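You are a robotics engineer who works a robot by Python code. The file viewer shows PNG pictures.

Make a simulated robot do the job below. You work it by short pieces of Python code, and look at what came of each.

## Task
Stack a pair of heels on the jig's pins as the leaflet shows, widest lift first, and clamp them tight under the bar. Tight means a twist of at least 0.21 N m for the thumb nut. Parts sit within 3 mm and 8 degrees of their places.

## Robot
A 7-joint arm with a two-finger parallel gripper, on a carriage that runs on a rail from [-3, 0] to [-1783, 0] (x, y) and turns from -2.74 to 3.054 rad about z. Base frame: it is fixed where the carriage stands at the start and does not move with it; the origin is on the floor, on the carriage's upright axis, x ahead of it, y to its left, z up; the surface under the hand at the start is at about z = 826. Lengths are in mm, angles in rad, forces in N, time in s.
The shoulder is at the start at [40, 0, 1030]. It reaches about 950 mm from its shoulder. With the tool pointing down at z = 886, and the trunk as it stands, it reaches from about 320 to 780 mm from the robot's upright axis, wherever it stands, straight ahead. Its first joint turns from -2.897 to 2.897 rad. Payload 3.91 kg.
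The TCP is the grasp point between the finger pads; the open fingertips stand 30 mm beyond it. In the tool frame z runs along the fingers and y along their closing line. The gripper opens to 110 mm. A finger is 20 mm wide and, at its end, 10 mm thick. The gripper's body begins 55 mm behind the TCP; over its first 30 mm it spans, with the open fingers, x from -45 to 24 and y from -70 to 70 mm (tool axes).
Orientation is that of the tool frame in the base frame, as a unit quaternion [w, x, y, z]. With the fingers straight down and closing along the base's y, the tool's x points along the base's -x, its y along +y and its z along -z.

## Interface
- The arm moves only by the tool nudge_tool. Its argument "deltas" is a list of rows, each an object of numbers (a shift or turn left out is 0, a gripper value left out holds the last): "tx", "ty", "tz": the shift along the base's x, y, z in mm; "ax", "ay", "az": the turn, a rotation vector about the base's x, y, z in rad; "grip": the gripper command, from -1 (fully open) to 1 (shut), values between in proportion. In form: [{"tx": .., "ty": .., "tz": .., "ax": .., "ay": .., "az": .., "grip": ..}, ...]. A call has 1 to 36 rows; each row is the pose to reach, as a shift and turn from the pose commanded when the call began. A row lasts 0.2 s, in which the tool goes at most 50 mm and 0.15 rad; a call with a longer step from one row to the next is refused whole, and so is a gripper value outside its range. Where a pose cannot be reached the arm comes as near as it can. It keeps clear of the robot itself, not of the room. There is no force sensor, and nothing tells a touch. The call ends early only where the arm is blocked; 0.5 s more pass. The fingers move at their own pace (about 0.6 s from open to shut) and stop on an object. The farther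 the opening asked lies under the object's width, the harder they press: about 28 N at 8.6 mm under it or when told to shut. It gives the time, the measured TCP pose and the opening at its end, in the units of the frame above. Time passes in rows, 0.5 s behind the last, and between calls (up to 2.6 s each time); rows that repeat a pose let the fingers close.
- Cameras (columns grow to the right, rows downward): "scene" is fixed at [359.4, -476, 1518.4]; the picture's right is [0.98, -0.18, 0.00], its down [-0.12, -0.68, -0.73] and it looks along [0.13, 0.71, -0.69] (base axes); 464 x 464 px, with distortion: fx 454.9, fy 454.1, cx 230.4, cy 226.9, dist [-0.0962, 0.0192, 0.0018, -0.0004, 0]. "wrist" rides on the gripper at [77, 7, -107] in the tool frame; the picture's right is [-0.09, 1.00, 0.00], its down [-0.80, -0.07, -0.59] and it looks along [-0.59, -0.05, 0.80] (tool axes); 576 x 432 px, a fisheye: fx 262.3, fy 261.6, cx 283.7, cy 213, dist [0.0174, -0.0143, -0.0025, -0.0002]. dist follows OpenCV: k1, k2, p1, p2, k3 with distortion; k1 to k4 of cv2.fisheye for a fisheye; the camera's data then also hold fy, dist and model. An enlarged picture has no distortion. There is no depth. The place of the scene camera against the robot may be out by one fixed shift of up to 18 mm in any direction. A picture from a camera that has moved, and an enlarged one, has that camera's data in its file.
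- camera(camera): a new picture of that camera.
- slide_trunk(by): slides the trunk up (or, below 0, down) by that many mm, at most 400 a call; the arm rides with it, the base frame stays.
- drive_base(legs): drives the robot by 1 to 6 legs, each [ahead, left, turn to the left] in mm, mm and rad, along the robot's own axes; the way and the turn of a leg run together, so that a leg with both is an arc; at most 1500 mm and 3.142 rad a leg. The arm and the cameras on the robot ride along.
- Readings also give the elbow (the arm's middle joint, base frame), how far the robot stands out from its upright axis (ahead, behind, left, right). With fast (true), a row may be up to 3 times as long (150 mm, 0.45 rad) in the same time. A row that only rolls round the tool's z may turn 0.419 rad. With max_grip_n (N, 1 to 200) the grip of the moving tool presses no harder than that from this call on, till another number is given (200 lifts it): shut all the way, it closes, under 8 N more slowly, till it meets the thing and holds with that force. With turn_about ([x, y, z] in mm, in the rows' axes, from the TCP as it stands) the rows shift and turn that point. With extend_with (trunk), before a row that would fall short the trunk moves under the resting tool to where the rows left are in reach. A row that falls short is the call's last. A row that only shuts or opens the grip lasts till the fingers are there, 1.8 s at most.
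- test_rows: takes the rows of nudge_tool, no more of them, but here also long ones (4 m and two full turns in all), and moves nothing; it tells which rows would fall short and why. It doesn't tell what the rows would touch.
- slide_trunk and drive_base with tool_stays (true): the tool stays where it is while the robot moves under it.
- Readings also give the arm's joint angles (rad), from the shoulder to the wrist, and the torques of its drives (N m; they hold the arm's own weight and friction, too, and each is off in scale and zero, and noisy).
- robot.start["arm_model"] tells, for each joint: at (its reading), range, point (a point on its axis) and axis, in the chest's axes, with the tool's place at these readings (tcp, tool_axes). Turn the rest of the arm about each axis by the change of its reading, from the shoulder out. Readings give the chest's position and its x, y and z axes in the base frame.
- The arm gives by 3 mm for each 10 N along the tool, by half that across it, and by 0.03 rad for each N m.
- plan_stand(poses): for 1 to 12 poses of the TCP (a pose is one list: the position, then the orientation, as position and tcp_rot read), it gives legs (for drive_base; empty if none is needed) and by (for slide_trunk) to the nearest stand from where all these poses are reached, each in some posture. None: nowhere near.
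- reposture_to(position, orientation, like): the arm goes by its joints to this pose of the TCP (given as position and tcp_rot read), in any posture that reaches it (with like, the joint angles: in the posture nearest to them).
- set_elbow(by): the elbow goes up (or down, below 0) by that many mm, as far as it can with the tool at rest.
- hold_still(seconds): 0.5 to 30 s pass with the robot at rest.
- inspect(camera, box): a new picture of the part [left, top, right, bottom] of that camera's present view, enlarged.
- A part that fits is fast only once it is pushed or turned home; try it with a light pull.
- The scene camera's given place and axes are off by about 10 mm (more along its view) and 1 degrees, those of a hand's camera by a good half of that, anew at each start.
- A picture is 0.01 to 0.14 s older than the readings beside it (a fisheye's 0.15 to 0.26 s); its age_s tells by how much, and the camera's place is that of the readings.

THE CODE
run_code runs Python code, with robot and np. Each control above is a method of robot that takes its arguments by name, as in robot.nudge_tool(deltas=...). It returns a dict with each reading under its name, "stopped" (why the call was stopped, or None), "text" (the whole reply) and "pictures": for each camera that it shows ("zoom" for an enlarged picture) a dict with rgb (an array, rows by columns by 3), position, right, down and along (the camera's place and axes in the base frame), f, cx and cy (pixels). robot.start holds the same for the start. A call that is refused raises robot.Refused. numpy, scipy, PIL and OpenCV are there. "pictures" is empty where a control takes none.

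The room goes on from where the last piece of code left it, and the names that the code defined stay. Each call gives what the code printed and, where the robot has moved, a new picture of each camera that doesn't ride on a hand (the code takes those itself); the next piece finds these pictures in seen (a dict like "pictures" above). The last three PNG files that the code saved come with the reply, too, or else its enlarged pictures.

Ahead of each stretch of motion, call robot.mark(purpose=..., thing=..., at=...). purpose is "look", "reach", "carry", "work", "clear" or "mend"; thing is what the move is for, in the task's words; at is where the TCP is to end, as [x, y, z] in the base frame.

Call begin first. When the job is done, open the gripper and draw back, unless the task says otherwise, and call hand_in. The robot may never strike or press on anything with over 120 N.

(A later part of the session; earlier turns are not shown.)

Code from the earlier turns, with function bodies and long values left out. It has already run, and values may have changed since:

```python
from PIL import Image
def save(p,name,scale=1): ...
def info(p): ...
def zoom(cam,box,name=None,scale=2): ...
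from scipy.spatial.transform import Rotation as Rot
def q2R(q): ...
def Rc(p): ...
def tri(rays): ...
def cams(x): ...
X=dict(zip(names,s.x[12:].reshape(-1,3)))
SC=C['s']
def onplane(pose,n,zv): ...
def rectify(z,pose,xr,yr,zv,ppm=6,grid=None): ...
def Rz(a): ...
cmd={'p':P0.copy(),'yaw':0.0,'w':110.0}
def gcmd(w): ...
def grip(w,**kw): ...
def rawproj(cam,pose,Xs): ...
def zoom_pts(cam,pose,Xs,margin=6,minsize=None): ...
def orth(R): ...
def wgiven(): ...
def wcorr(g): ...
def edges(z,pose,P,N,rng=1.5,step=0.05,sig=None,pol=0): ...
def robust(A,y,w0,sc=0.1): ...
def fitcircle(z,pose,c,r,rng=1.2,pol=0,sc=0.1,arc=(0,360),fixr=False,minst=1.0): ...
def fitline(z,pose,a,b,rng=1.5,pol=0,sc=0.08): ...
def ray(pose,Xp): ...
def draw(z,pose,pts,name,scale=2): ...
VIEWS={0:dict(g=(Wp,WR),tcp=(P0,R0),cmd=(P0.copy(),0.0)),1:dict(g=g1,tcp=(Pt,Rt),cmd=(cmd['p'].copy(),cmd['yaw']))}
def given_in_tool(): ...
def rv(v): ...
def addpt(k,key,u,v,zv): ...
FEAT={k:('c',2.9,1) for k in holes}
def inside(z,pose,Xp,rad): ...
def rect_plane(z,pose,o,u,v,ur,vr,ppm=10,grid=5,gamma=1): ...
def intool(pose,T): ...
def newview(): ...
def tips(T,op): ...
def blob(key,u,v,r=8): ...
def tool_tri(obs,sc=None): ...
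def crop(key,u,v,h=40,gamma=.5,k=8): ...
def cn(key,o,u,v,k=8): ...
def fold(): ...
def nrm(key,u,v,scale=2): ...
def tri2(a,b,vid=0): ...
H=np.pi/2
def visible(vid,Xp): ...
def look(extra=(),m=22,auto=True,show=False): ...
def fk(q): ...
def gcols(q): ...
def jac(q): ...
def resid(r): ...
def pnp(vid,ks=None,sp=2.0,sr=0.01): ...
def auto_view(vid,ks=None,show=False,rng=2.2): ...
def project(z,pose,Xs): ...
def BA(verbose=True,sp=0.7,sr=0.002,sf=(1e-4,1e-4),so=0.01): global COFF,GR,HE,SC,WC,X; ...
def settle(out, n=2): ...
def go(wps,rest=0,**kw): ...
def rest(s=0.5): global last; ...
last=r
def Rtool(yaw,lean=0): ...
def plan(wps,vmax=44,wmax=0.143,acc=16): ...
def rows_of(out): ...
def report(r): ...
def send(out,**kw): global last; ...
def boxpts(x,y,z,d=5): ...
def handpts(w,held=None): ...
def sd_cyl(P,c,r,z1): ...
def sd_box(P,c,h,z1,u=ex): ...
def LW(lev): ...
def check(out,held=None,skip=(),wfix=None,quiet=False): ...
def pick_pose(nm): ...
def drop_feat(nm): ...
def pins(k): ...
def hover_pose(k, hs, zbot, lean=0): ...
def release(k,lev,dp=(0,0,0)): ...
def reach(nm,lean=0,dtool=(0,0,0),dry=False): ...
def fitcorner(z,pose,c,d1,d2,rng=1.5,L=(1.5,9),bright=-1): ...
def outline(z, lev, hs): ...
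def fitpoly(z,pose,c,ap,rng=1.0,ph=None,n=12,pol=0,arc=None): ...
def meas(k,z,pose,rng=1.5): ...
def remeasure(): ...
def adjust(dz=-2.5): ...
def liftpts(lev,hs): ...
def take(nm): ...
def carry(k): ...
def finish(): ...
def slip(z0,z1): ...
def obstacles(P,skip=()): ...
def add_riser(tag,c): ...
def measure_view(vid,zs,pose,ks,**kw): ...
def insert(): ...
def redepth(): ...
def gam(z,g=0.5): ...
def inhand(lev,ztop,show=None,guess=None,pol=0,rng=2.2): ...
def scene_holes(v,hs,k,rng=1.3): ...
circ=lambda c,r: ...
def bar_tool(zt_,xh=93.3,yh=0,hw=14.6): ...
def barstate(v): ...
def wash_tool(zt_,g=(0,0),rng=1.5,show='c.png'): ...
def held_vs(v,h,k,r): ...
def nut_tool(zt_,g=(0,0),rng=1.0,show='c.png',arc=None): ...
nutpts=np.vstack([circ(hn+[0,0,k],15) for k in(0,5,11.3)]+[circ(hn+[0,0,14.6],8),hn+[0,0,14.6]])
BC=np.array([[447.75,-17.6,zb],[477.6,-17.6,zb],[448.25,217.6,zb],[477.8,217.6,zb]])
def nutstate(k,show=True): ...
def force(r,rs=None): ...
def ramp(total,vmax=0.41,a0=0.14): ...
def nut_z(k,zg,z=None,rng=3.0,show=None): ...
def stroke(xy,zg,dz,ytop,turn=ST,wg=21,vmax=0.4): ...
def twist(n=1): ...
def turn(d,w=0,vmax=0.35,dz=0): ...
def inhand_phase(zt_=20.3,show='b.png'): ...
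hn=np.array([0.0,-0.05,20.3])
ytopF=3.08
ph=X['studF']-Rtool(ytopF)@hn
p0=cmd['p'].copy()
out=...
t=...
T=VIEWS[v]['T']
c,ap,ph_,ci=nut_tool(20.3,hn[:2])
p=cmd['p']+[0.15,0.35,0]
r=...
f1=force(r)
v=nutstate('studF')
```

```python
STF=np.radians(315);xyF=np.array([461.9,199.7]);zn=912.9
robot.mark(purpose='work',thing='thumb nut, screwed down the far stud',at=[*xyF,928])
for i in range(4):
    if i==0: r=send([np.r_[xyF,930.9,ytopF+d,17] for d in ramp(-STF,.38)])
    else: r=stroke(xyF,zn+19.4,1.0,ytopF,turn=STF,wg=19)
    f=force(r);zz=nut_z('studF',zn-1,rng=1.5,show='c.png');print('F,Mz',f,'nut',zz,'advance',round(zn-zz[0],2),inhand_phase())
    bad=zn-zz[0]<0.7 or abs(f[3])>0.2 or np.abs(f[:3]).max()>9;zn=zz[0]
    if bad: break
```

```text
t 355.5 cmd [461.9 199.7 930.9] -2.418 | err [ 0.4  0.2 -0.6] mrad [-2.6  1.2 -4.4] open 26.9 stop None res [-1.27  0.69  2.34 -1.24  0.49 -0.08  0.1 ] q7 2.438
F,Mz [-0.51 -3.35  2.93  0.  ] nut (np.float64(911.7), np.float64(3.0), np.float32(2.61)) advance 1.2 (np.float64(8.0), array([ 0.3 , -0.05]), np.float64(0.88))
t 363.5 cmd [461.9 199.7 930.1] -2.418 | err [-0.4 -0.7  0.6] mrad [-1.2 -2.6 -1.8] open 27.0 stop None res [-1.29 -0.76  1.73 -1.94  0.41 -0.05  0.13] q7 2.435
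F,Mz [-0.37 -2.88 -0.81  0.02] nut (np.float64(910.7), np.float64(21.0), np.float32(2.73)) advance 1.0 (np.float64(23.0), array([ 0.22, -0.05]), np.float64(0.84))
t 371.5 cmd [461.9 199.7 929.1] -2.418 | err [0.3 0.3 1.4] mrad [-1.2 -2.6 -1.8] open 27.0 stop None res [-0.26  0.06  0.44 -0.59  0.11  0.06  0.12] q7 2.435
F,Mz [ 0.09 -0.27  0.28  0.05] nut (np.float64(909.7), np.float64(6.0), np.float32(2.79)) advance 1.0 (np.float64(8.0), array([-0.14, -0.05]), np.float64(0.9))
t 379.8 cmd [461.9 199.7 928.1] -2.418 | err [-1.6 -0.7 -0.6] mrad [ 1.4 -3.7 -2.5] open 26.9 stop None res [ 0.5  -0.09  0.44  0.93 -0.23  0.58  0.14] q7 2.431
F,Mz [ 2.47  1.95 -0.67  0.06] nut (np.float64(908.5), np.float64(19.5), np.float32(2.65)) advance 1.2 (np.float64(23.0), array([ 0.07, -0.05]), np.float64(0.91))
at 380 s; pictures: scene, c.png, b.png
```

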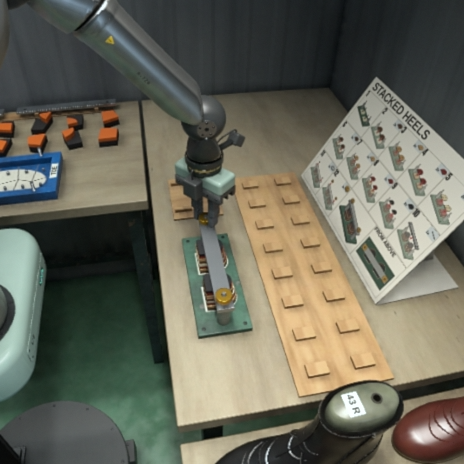

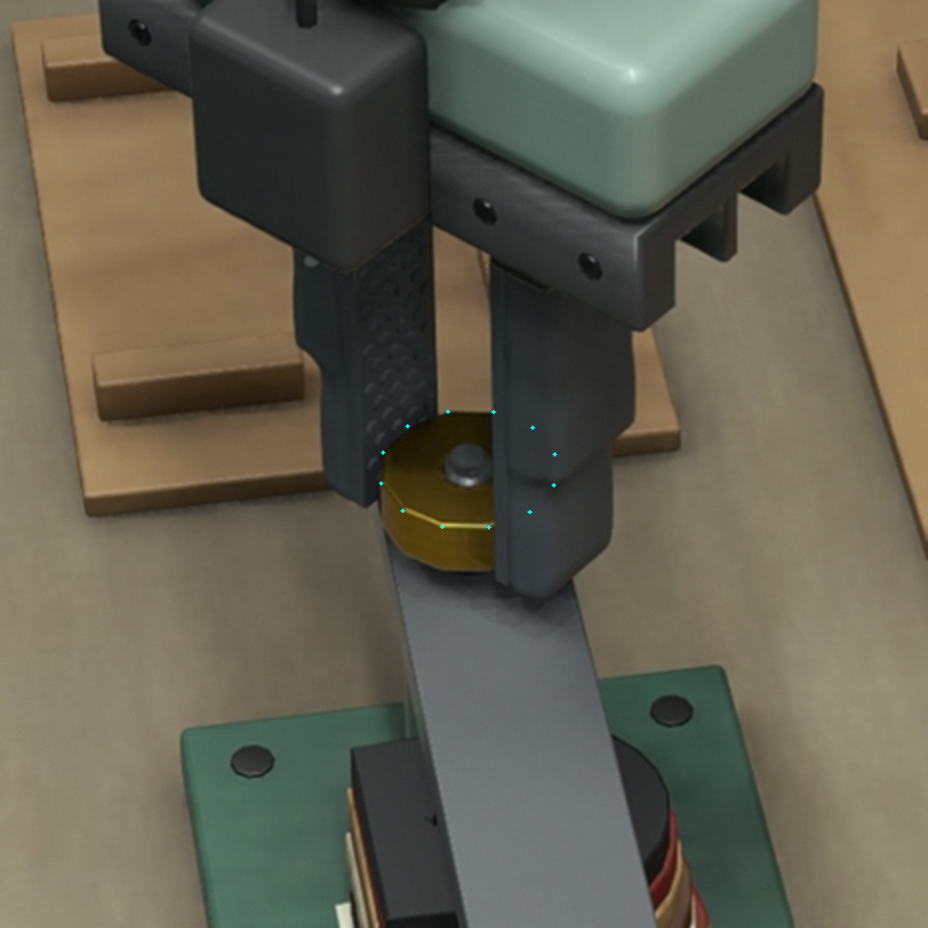

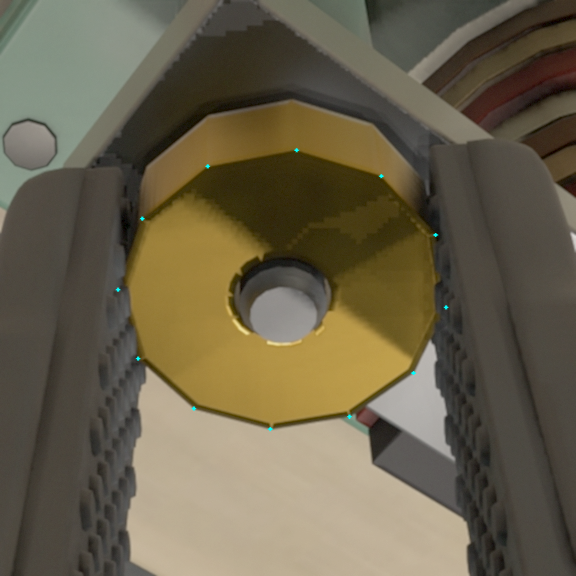

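```python
yt=cmd['yaw']+np.radians(270)
stroke(xyF,zn+19.4,0.5,yt,turn=2.4,wg=17);f,t7=twist();print('F,Mz',f,round(t7,2),inhand_phase())
hist=[]
while cmd['yaw']>-2.3:
    turn(0.22 if t7<0.1 else 0.08,w=17);f,t7=twist();lag=Rot.from_matrix(q2R(last['tcp_rot'])@Rtool(cmd['yaw']).T).as_rotvec()[2]
    ip=inhand_phase();print('F,Mz',f,round(t7,2),'lag',round(lag*1000,1),ip);hist.append(t7)
    if t7>0.42 or last['opening']>28.0: break
print(nut_z('studF',908,rng=1.0,show='c.png'))
```

```text
t 385.9 cmd [461.9 199.7 927.4] -0.105 | err [0.6 0.4 0.9] mrad [  2.   -0.1 -10.7] open 26.9 stop None res [-0.49 -1.04  1.03 -0.31  0.16  0.63  0.16] q7 0.538
F,Mz [ 2.61  0.27 -3.08  0.07] 0.09 (np.float64(23.0), array([ 0.13, -0.04]), np.float64(0.79))
t 386.6 cmd [461.9 199.7 927.4] -0.325 | err [0.5 0.2 0.9] mrad [-0.3 -2.   0. ] open 26.9 stop None res [-1.61  0.59  1.98 -0.34  0.43  0.19  0.13] q7 0.714
F,Mz [ 1.62 -2.5   1.23  0.04] 0.06 lag 0.0 (np.float64(23.0), array([ 0.13, -0.02]), np.float64(0.8))
t 387.4 cmd [461.9 199.7 927.4] -0.545 | err [0.4 0.1 0.8] mrad [ 0.8 -4.4 -1.3] open 26.9 stop None res [-0.77 -0.13  1.67  1.29  0.37  0.37  0.1 ] q7 0.895
F,Mz [ 2.48 -1.27  1.31  0.04] 0.03 lag -1.3 (np.float64(23.0), array([ 0.13, -0.  ]), np.float64(0.83))
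t 388.0 cmd [461.9 199.7 927.4] -0.765 | err [ 0.3 -0.1  0.8] mrad [0. 0. 1.] open 26.9 stop None res [-0.18  0.59  1.21  0.68  0.24  0.55  0.1 ] q7 1.072
F,Mz [ 2.44 -0.29  1.04  0.05] 0.03 lag 1.0 (np.float64(23.0), array([0.11, 0.01]), np.float64(0.85))
t 388.8 cmd [461.9 199.7 927.4] -0.985 | err [ 0.2 -0.1  0.7] mrad [-1.1 -6.2  4.4] open 26.9 stop None res [-1.67  0.39  2.26  0.03  0.66  0.3   0.27] q7 1.251
F,Mz [ 2.09 -3.11  1.51  0.19] 0.2 lag 4.4 (np.float64(23.0), array([ 0.08, -0.01]), np.float64(0.91))
t 389.4 cmd [461.9 199.7 927.4] -1.065 | err [ 0.1 -0.1  0.8] mrad [-1.  -1.7  3.8] open 26.9 stop None res [-0.93 -0.79  2.09 -0.69  0.74  0.52  0.37] q7 1.316
F,Mz [ 2.73 -2.67 -1.95  0.31] 0.3 lag 3.8 (np.float64(23.0), array([ 0.05, -0.01]), np.float64(0.85))
t 389.9 cmd [461.9 199.7 927.4] -1.145 | err [-0.4 -0.4 -1.3] mrad [-3.8 -2.3  9.3] open 26.9 stop None res [-1.74 -0.82  1.89 -0.8   0.77  0.39  0.46] q7 1.381
F,Mz [ 2.29 -3.01 -1.65  0.37] 0.39 lag 9.3 (np.float64(23.0), array([-0.04, -0.03]), np.float64(0.79))
t 390.4 cmd [461.9 199.7 927.4] -1.225 | err [-0.5 -0.2 -1.3] mrad [-3.9 -2.1 10. ] open 26.9 stop None res [-1.22 -1.3   1.34 -0.65  0.77  0.35  0.5 ] q7 1.447
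F,Mz [ 2.04 -2.41 -2.25  0.43] 0.43 lag 10.0 (np.float64(21.0), array([ 0.08, -0.07]), np.float64(0.76))
(np.float64(908.0), np.float64(25.5), np.float32(3.26))
at 390 s; pictures: scene, b.png, c.png
```

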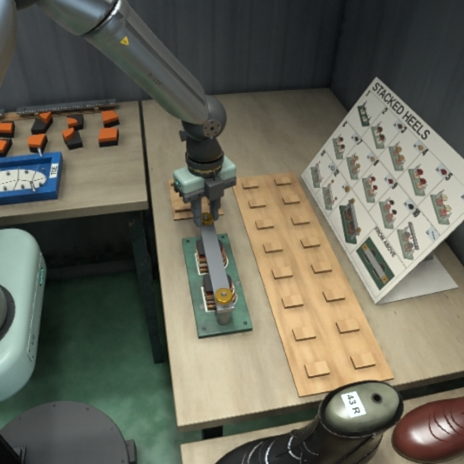

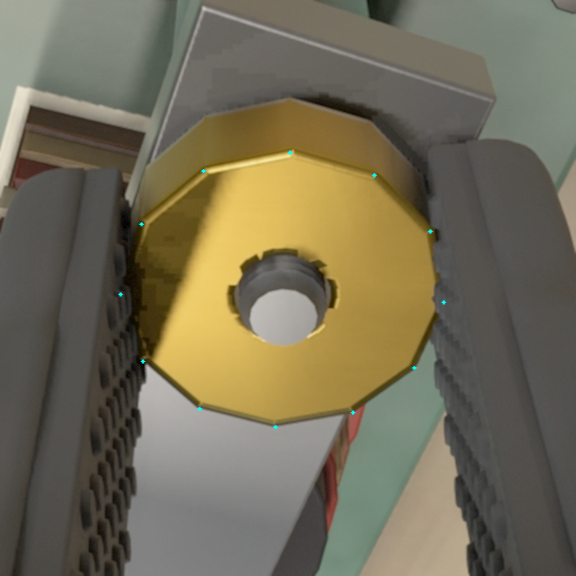

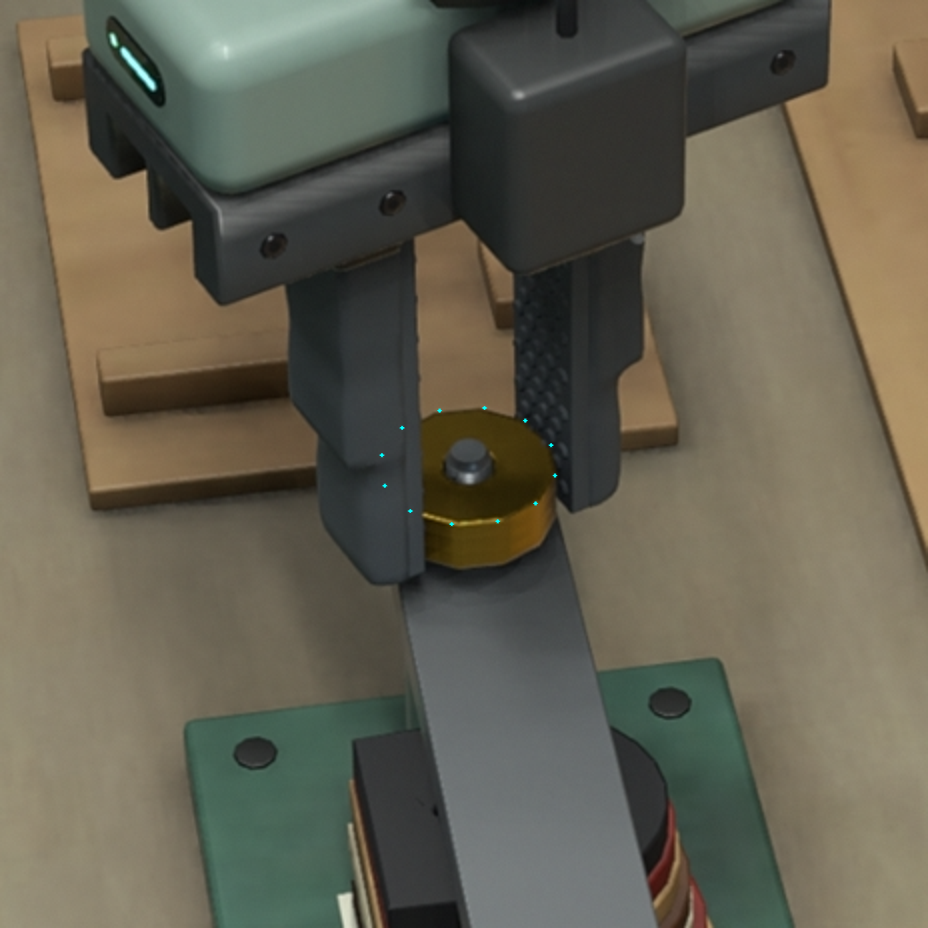

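```python
pe=np.array([462,235,1010.]);robot.mark(purpose='clear',thing='thumb nut on the far stud',at=list(pe))
grip(40);p0=cmd['p'].copy()
go([dict(p=[p0[0],p0[1],965],r=15,v=24,w=50),dict(p=pe,w=70,v=30)]);rest()
for k in('studN','studF'): print(k,nut_z(k,908,rng=1.2))
z=zoom_pts('scene',SC,np.array([X['postN']-[0,25,50],X['studF']]),12);save(z,'a.png',2)
z=zoom_pts('scene',SC,np.array([X['postN']-[0,0,30]+[0,30,0]]),4);save(gam(z,.8),'c.png',2)
r=robot.camera(camera='wrist');save(r['pictures']['wrist'],'b.png',2)
```

```text
t 390.9 cmd [461.9 199.7 927.4] -1.225 | err [-0.5  1.3  0.7] mrad [ 3.3 -2.3  0. ] open 39.9 stop None res [ 0.35 -0.67  0.78 -0.31  0.11 -0.04  0.1 ] q7 1.45
t 392.8 cmd [ 462.  235. 1010.] -1.225 | err [-0.8 -0.4  1.4] mrad [ 1.  -5.6  0. ] open 69.9 stop None res [ 0.63  1.09  0.73 -0.66  0.11 -0.1   0.01] q7 1.581
studN (np.float64(908.0), np.float64(24.0), np.float32(5.73))
studF (np.float64(907.8), np.float64(28.5), np.float32(4.9))
at 393 s; pictures: scene, a.png, c.png, b.png
```

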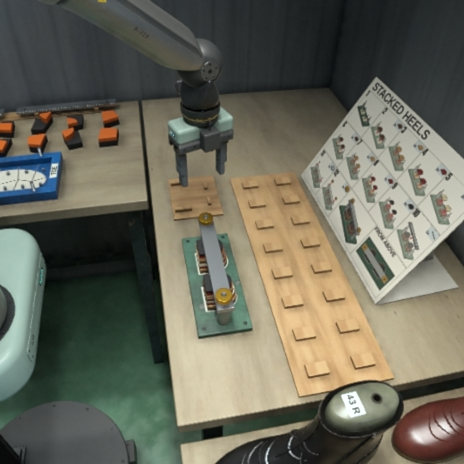

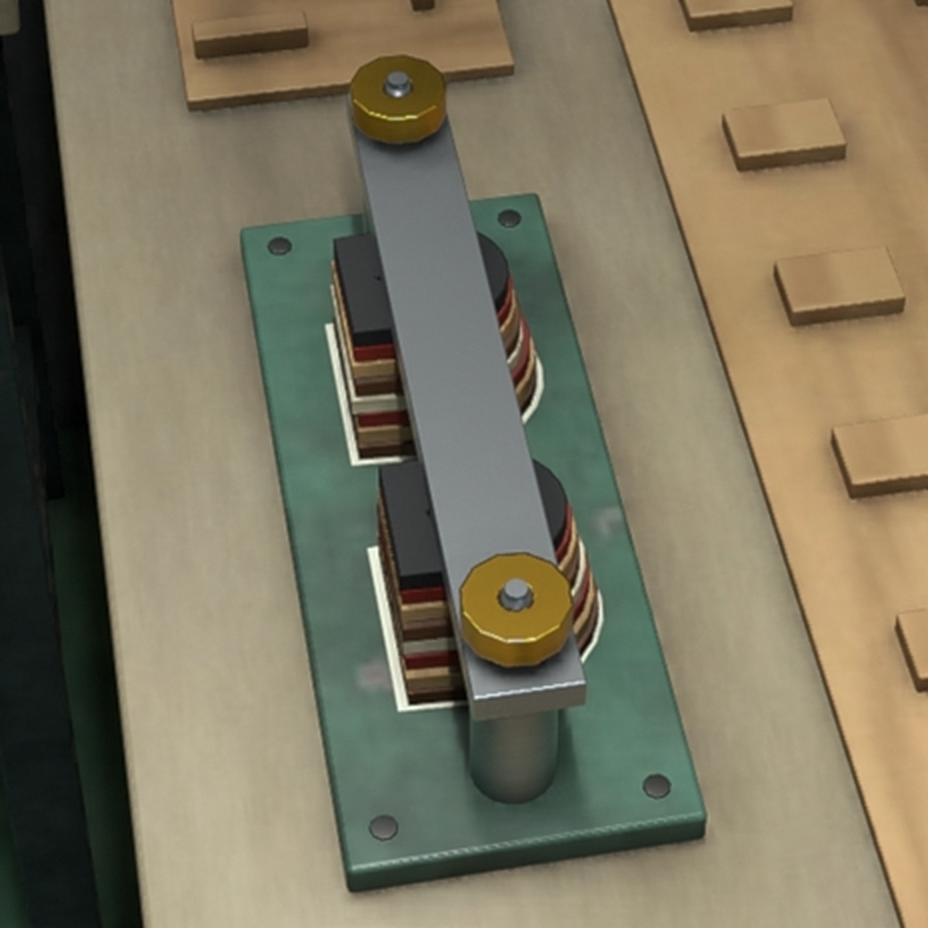

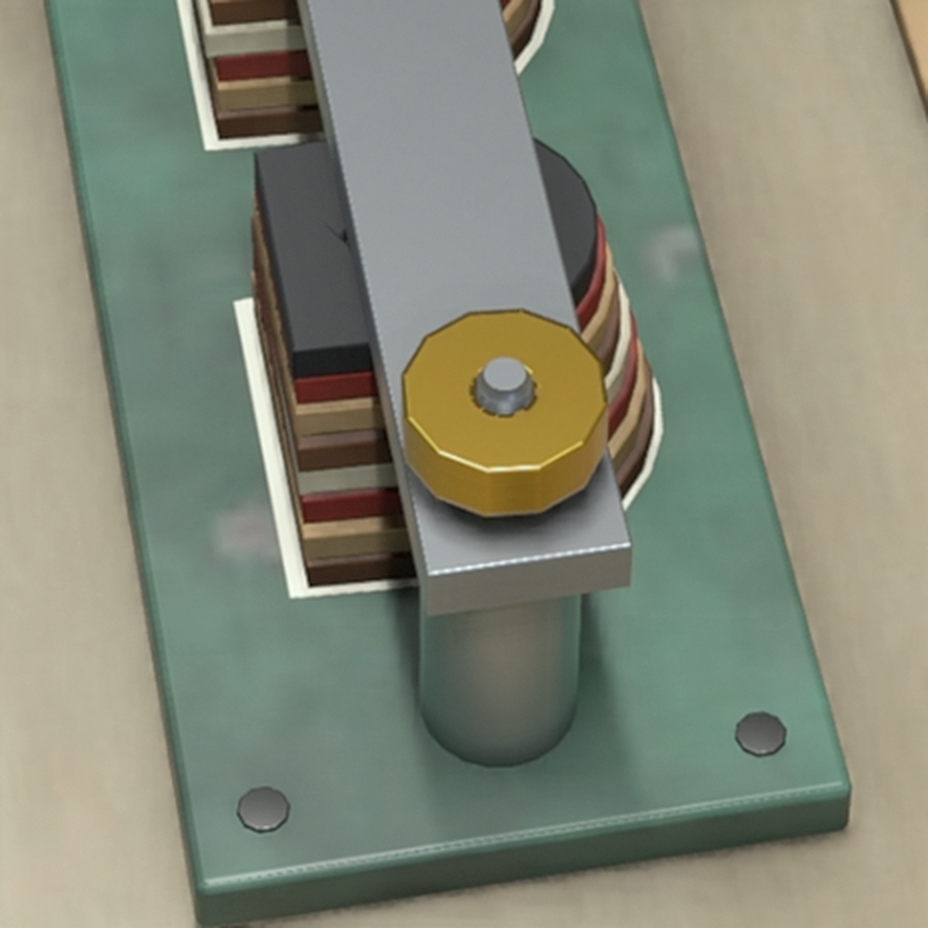

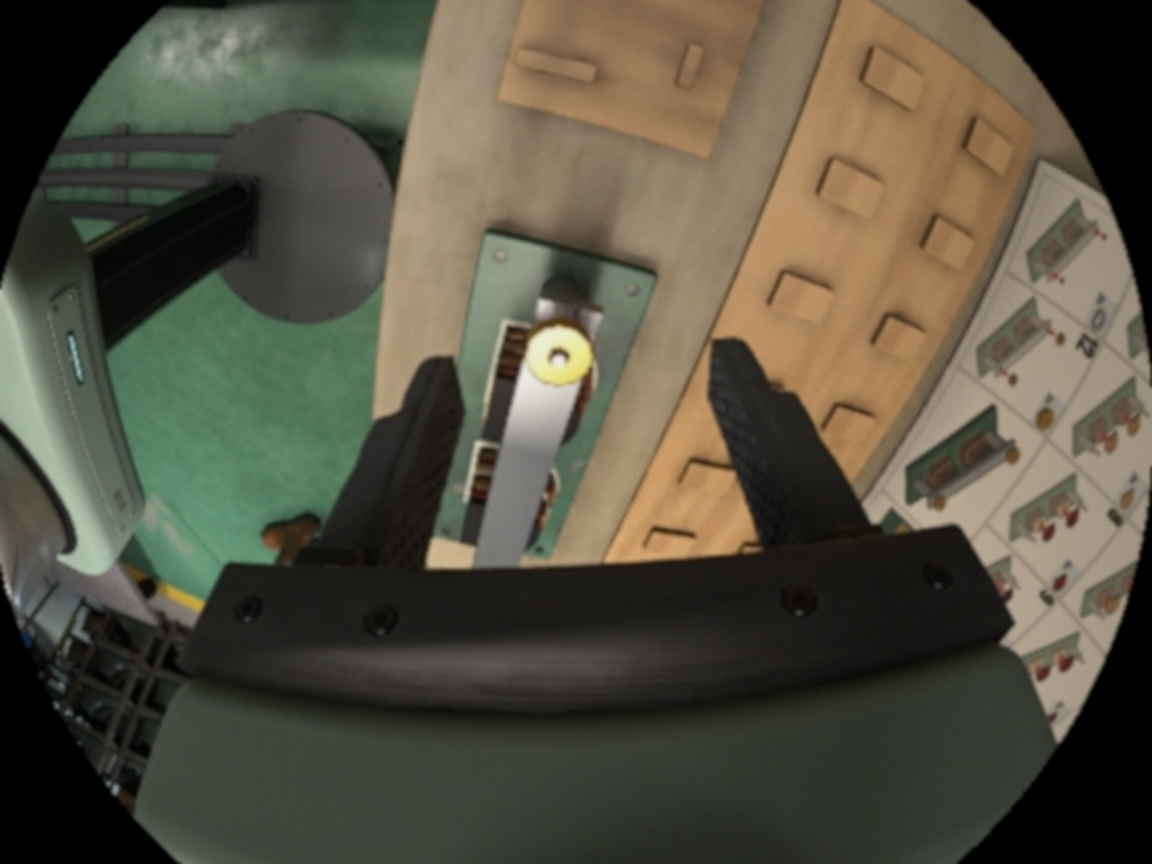

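```python
v=look();V=VIEWS[v]
z=gam(zoom_pts('wrist',V['pose'],circ(np.r_[X['studF'][:2],907.6],15),4),.9);c,ap,q,ph_=fitpoly(z,V['pose'],np.r_[X['studF'][:2],907.6],14.2,1.3);print('far nut',c,ap,q,np.degrees(ph_))
s0=robot.start['pictures']['scene']['rgb'];s1=robot.camera(camera='scene')['pictures']['scene']['rgb']
Image.fromarray(np.hstack([s0,s1])).resize((1856,928),Image.LANCZOS).save('a.png')
ws=[robot.start['pictures']['wrist']['rgb']] if 'wrist' in robot.start['pictures'] else []
early=[vv for vv in sorted(VIEWS) if 'raw' in VIEWS[vv] and abs(VIEWS[vv]['cmd'][1]+H)<.3][:2];ws+=[VIEWS[vv]['raw']['rgb'] for vv in early]+[V['raw']['rgb']];print(early)
while len(ws)<4: ws.append(ws[0]*0)
Image.fromarray(np.vstack([np.hstack(ws[:2]),np.hstack(ws[2:4])])).save('b.png')
z=zoom_pts('wrist',V['pose'],np.array([[435,146,832],[495,146,832],[462,225,900],[462,175,832]]),10);save(gam(z,.7),'c.png',1.6)
```

```text
view 97 n 18 rms 0.43 T [ 460.99  234.83 1010.57] T-cmd [-1.01 -0.17  0.57] mrad [-0.64 -3.85  0.56] sd [0.16 0.13 0.21] T-cam [ 1.56 -0.44 -0.05]
far nut [461.49 199.88 907.6 ] 14.143769033796136 0.7083333333333334 29.000000000000004
[4, 5]
at 393 s; pictures: a.png, b.png, c.png
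```

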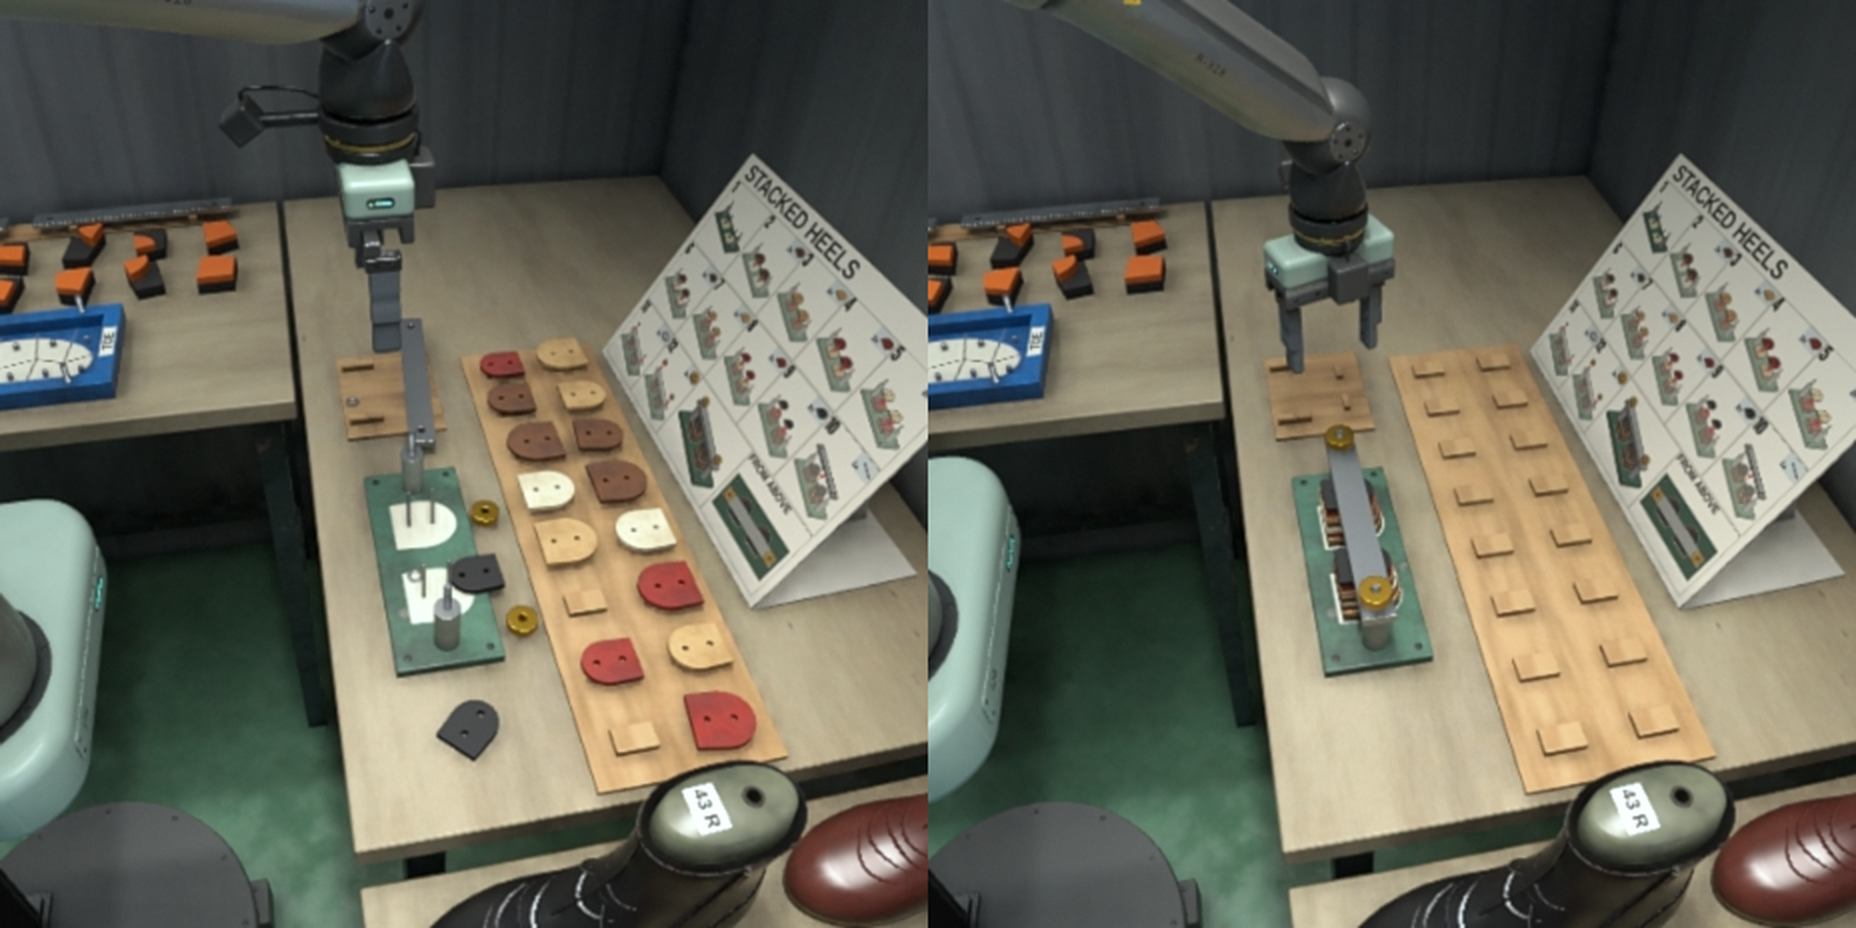

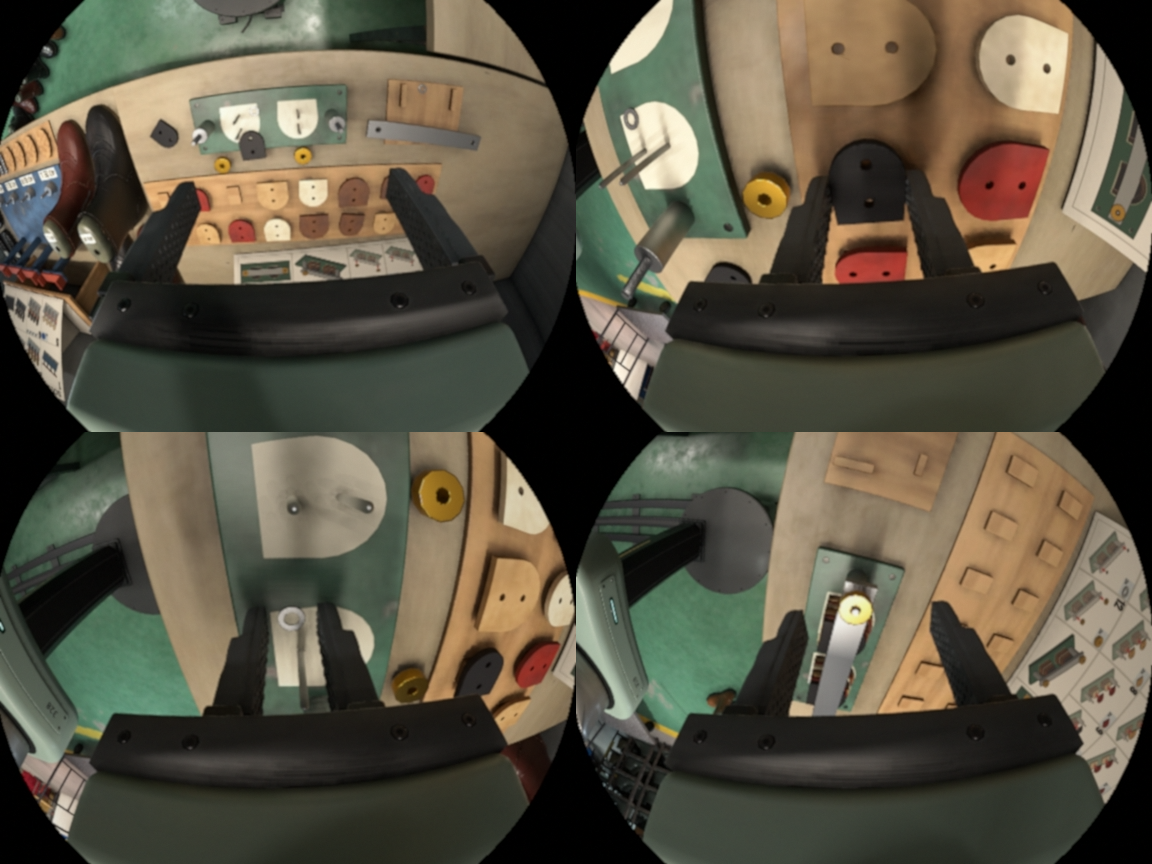

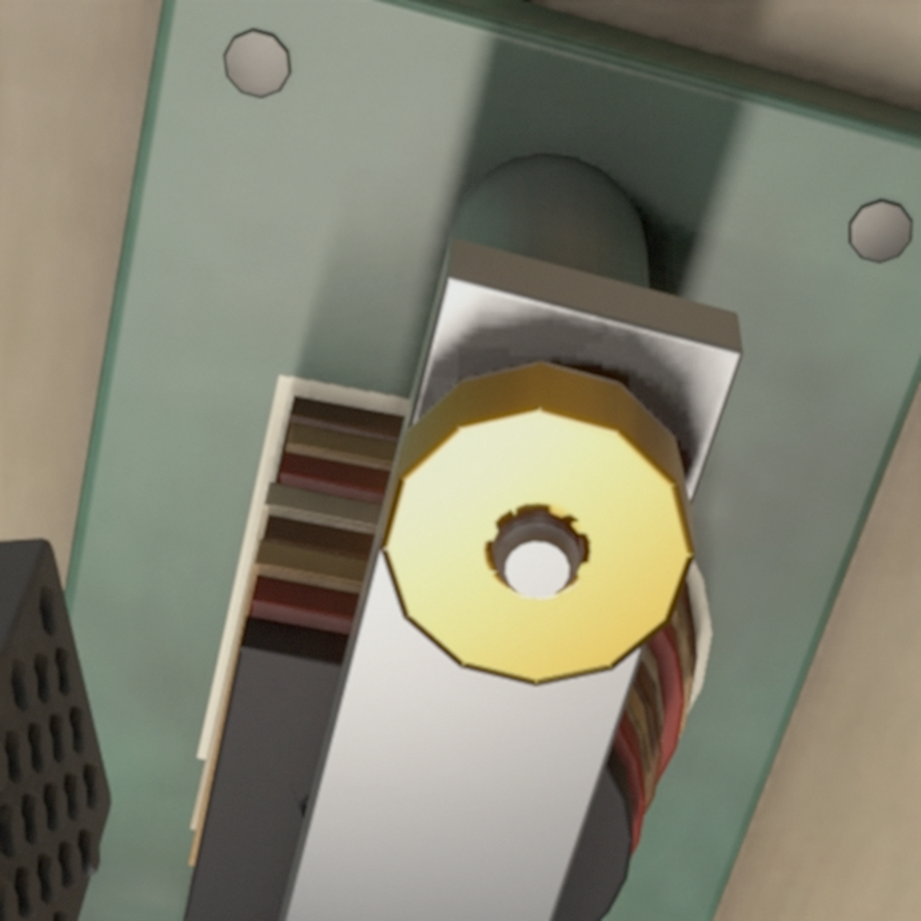

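Request:
hand_in()

```text
Handed in.
```

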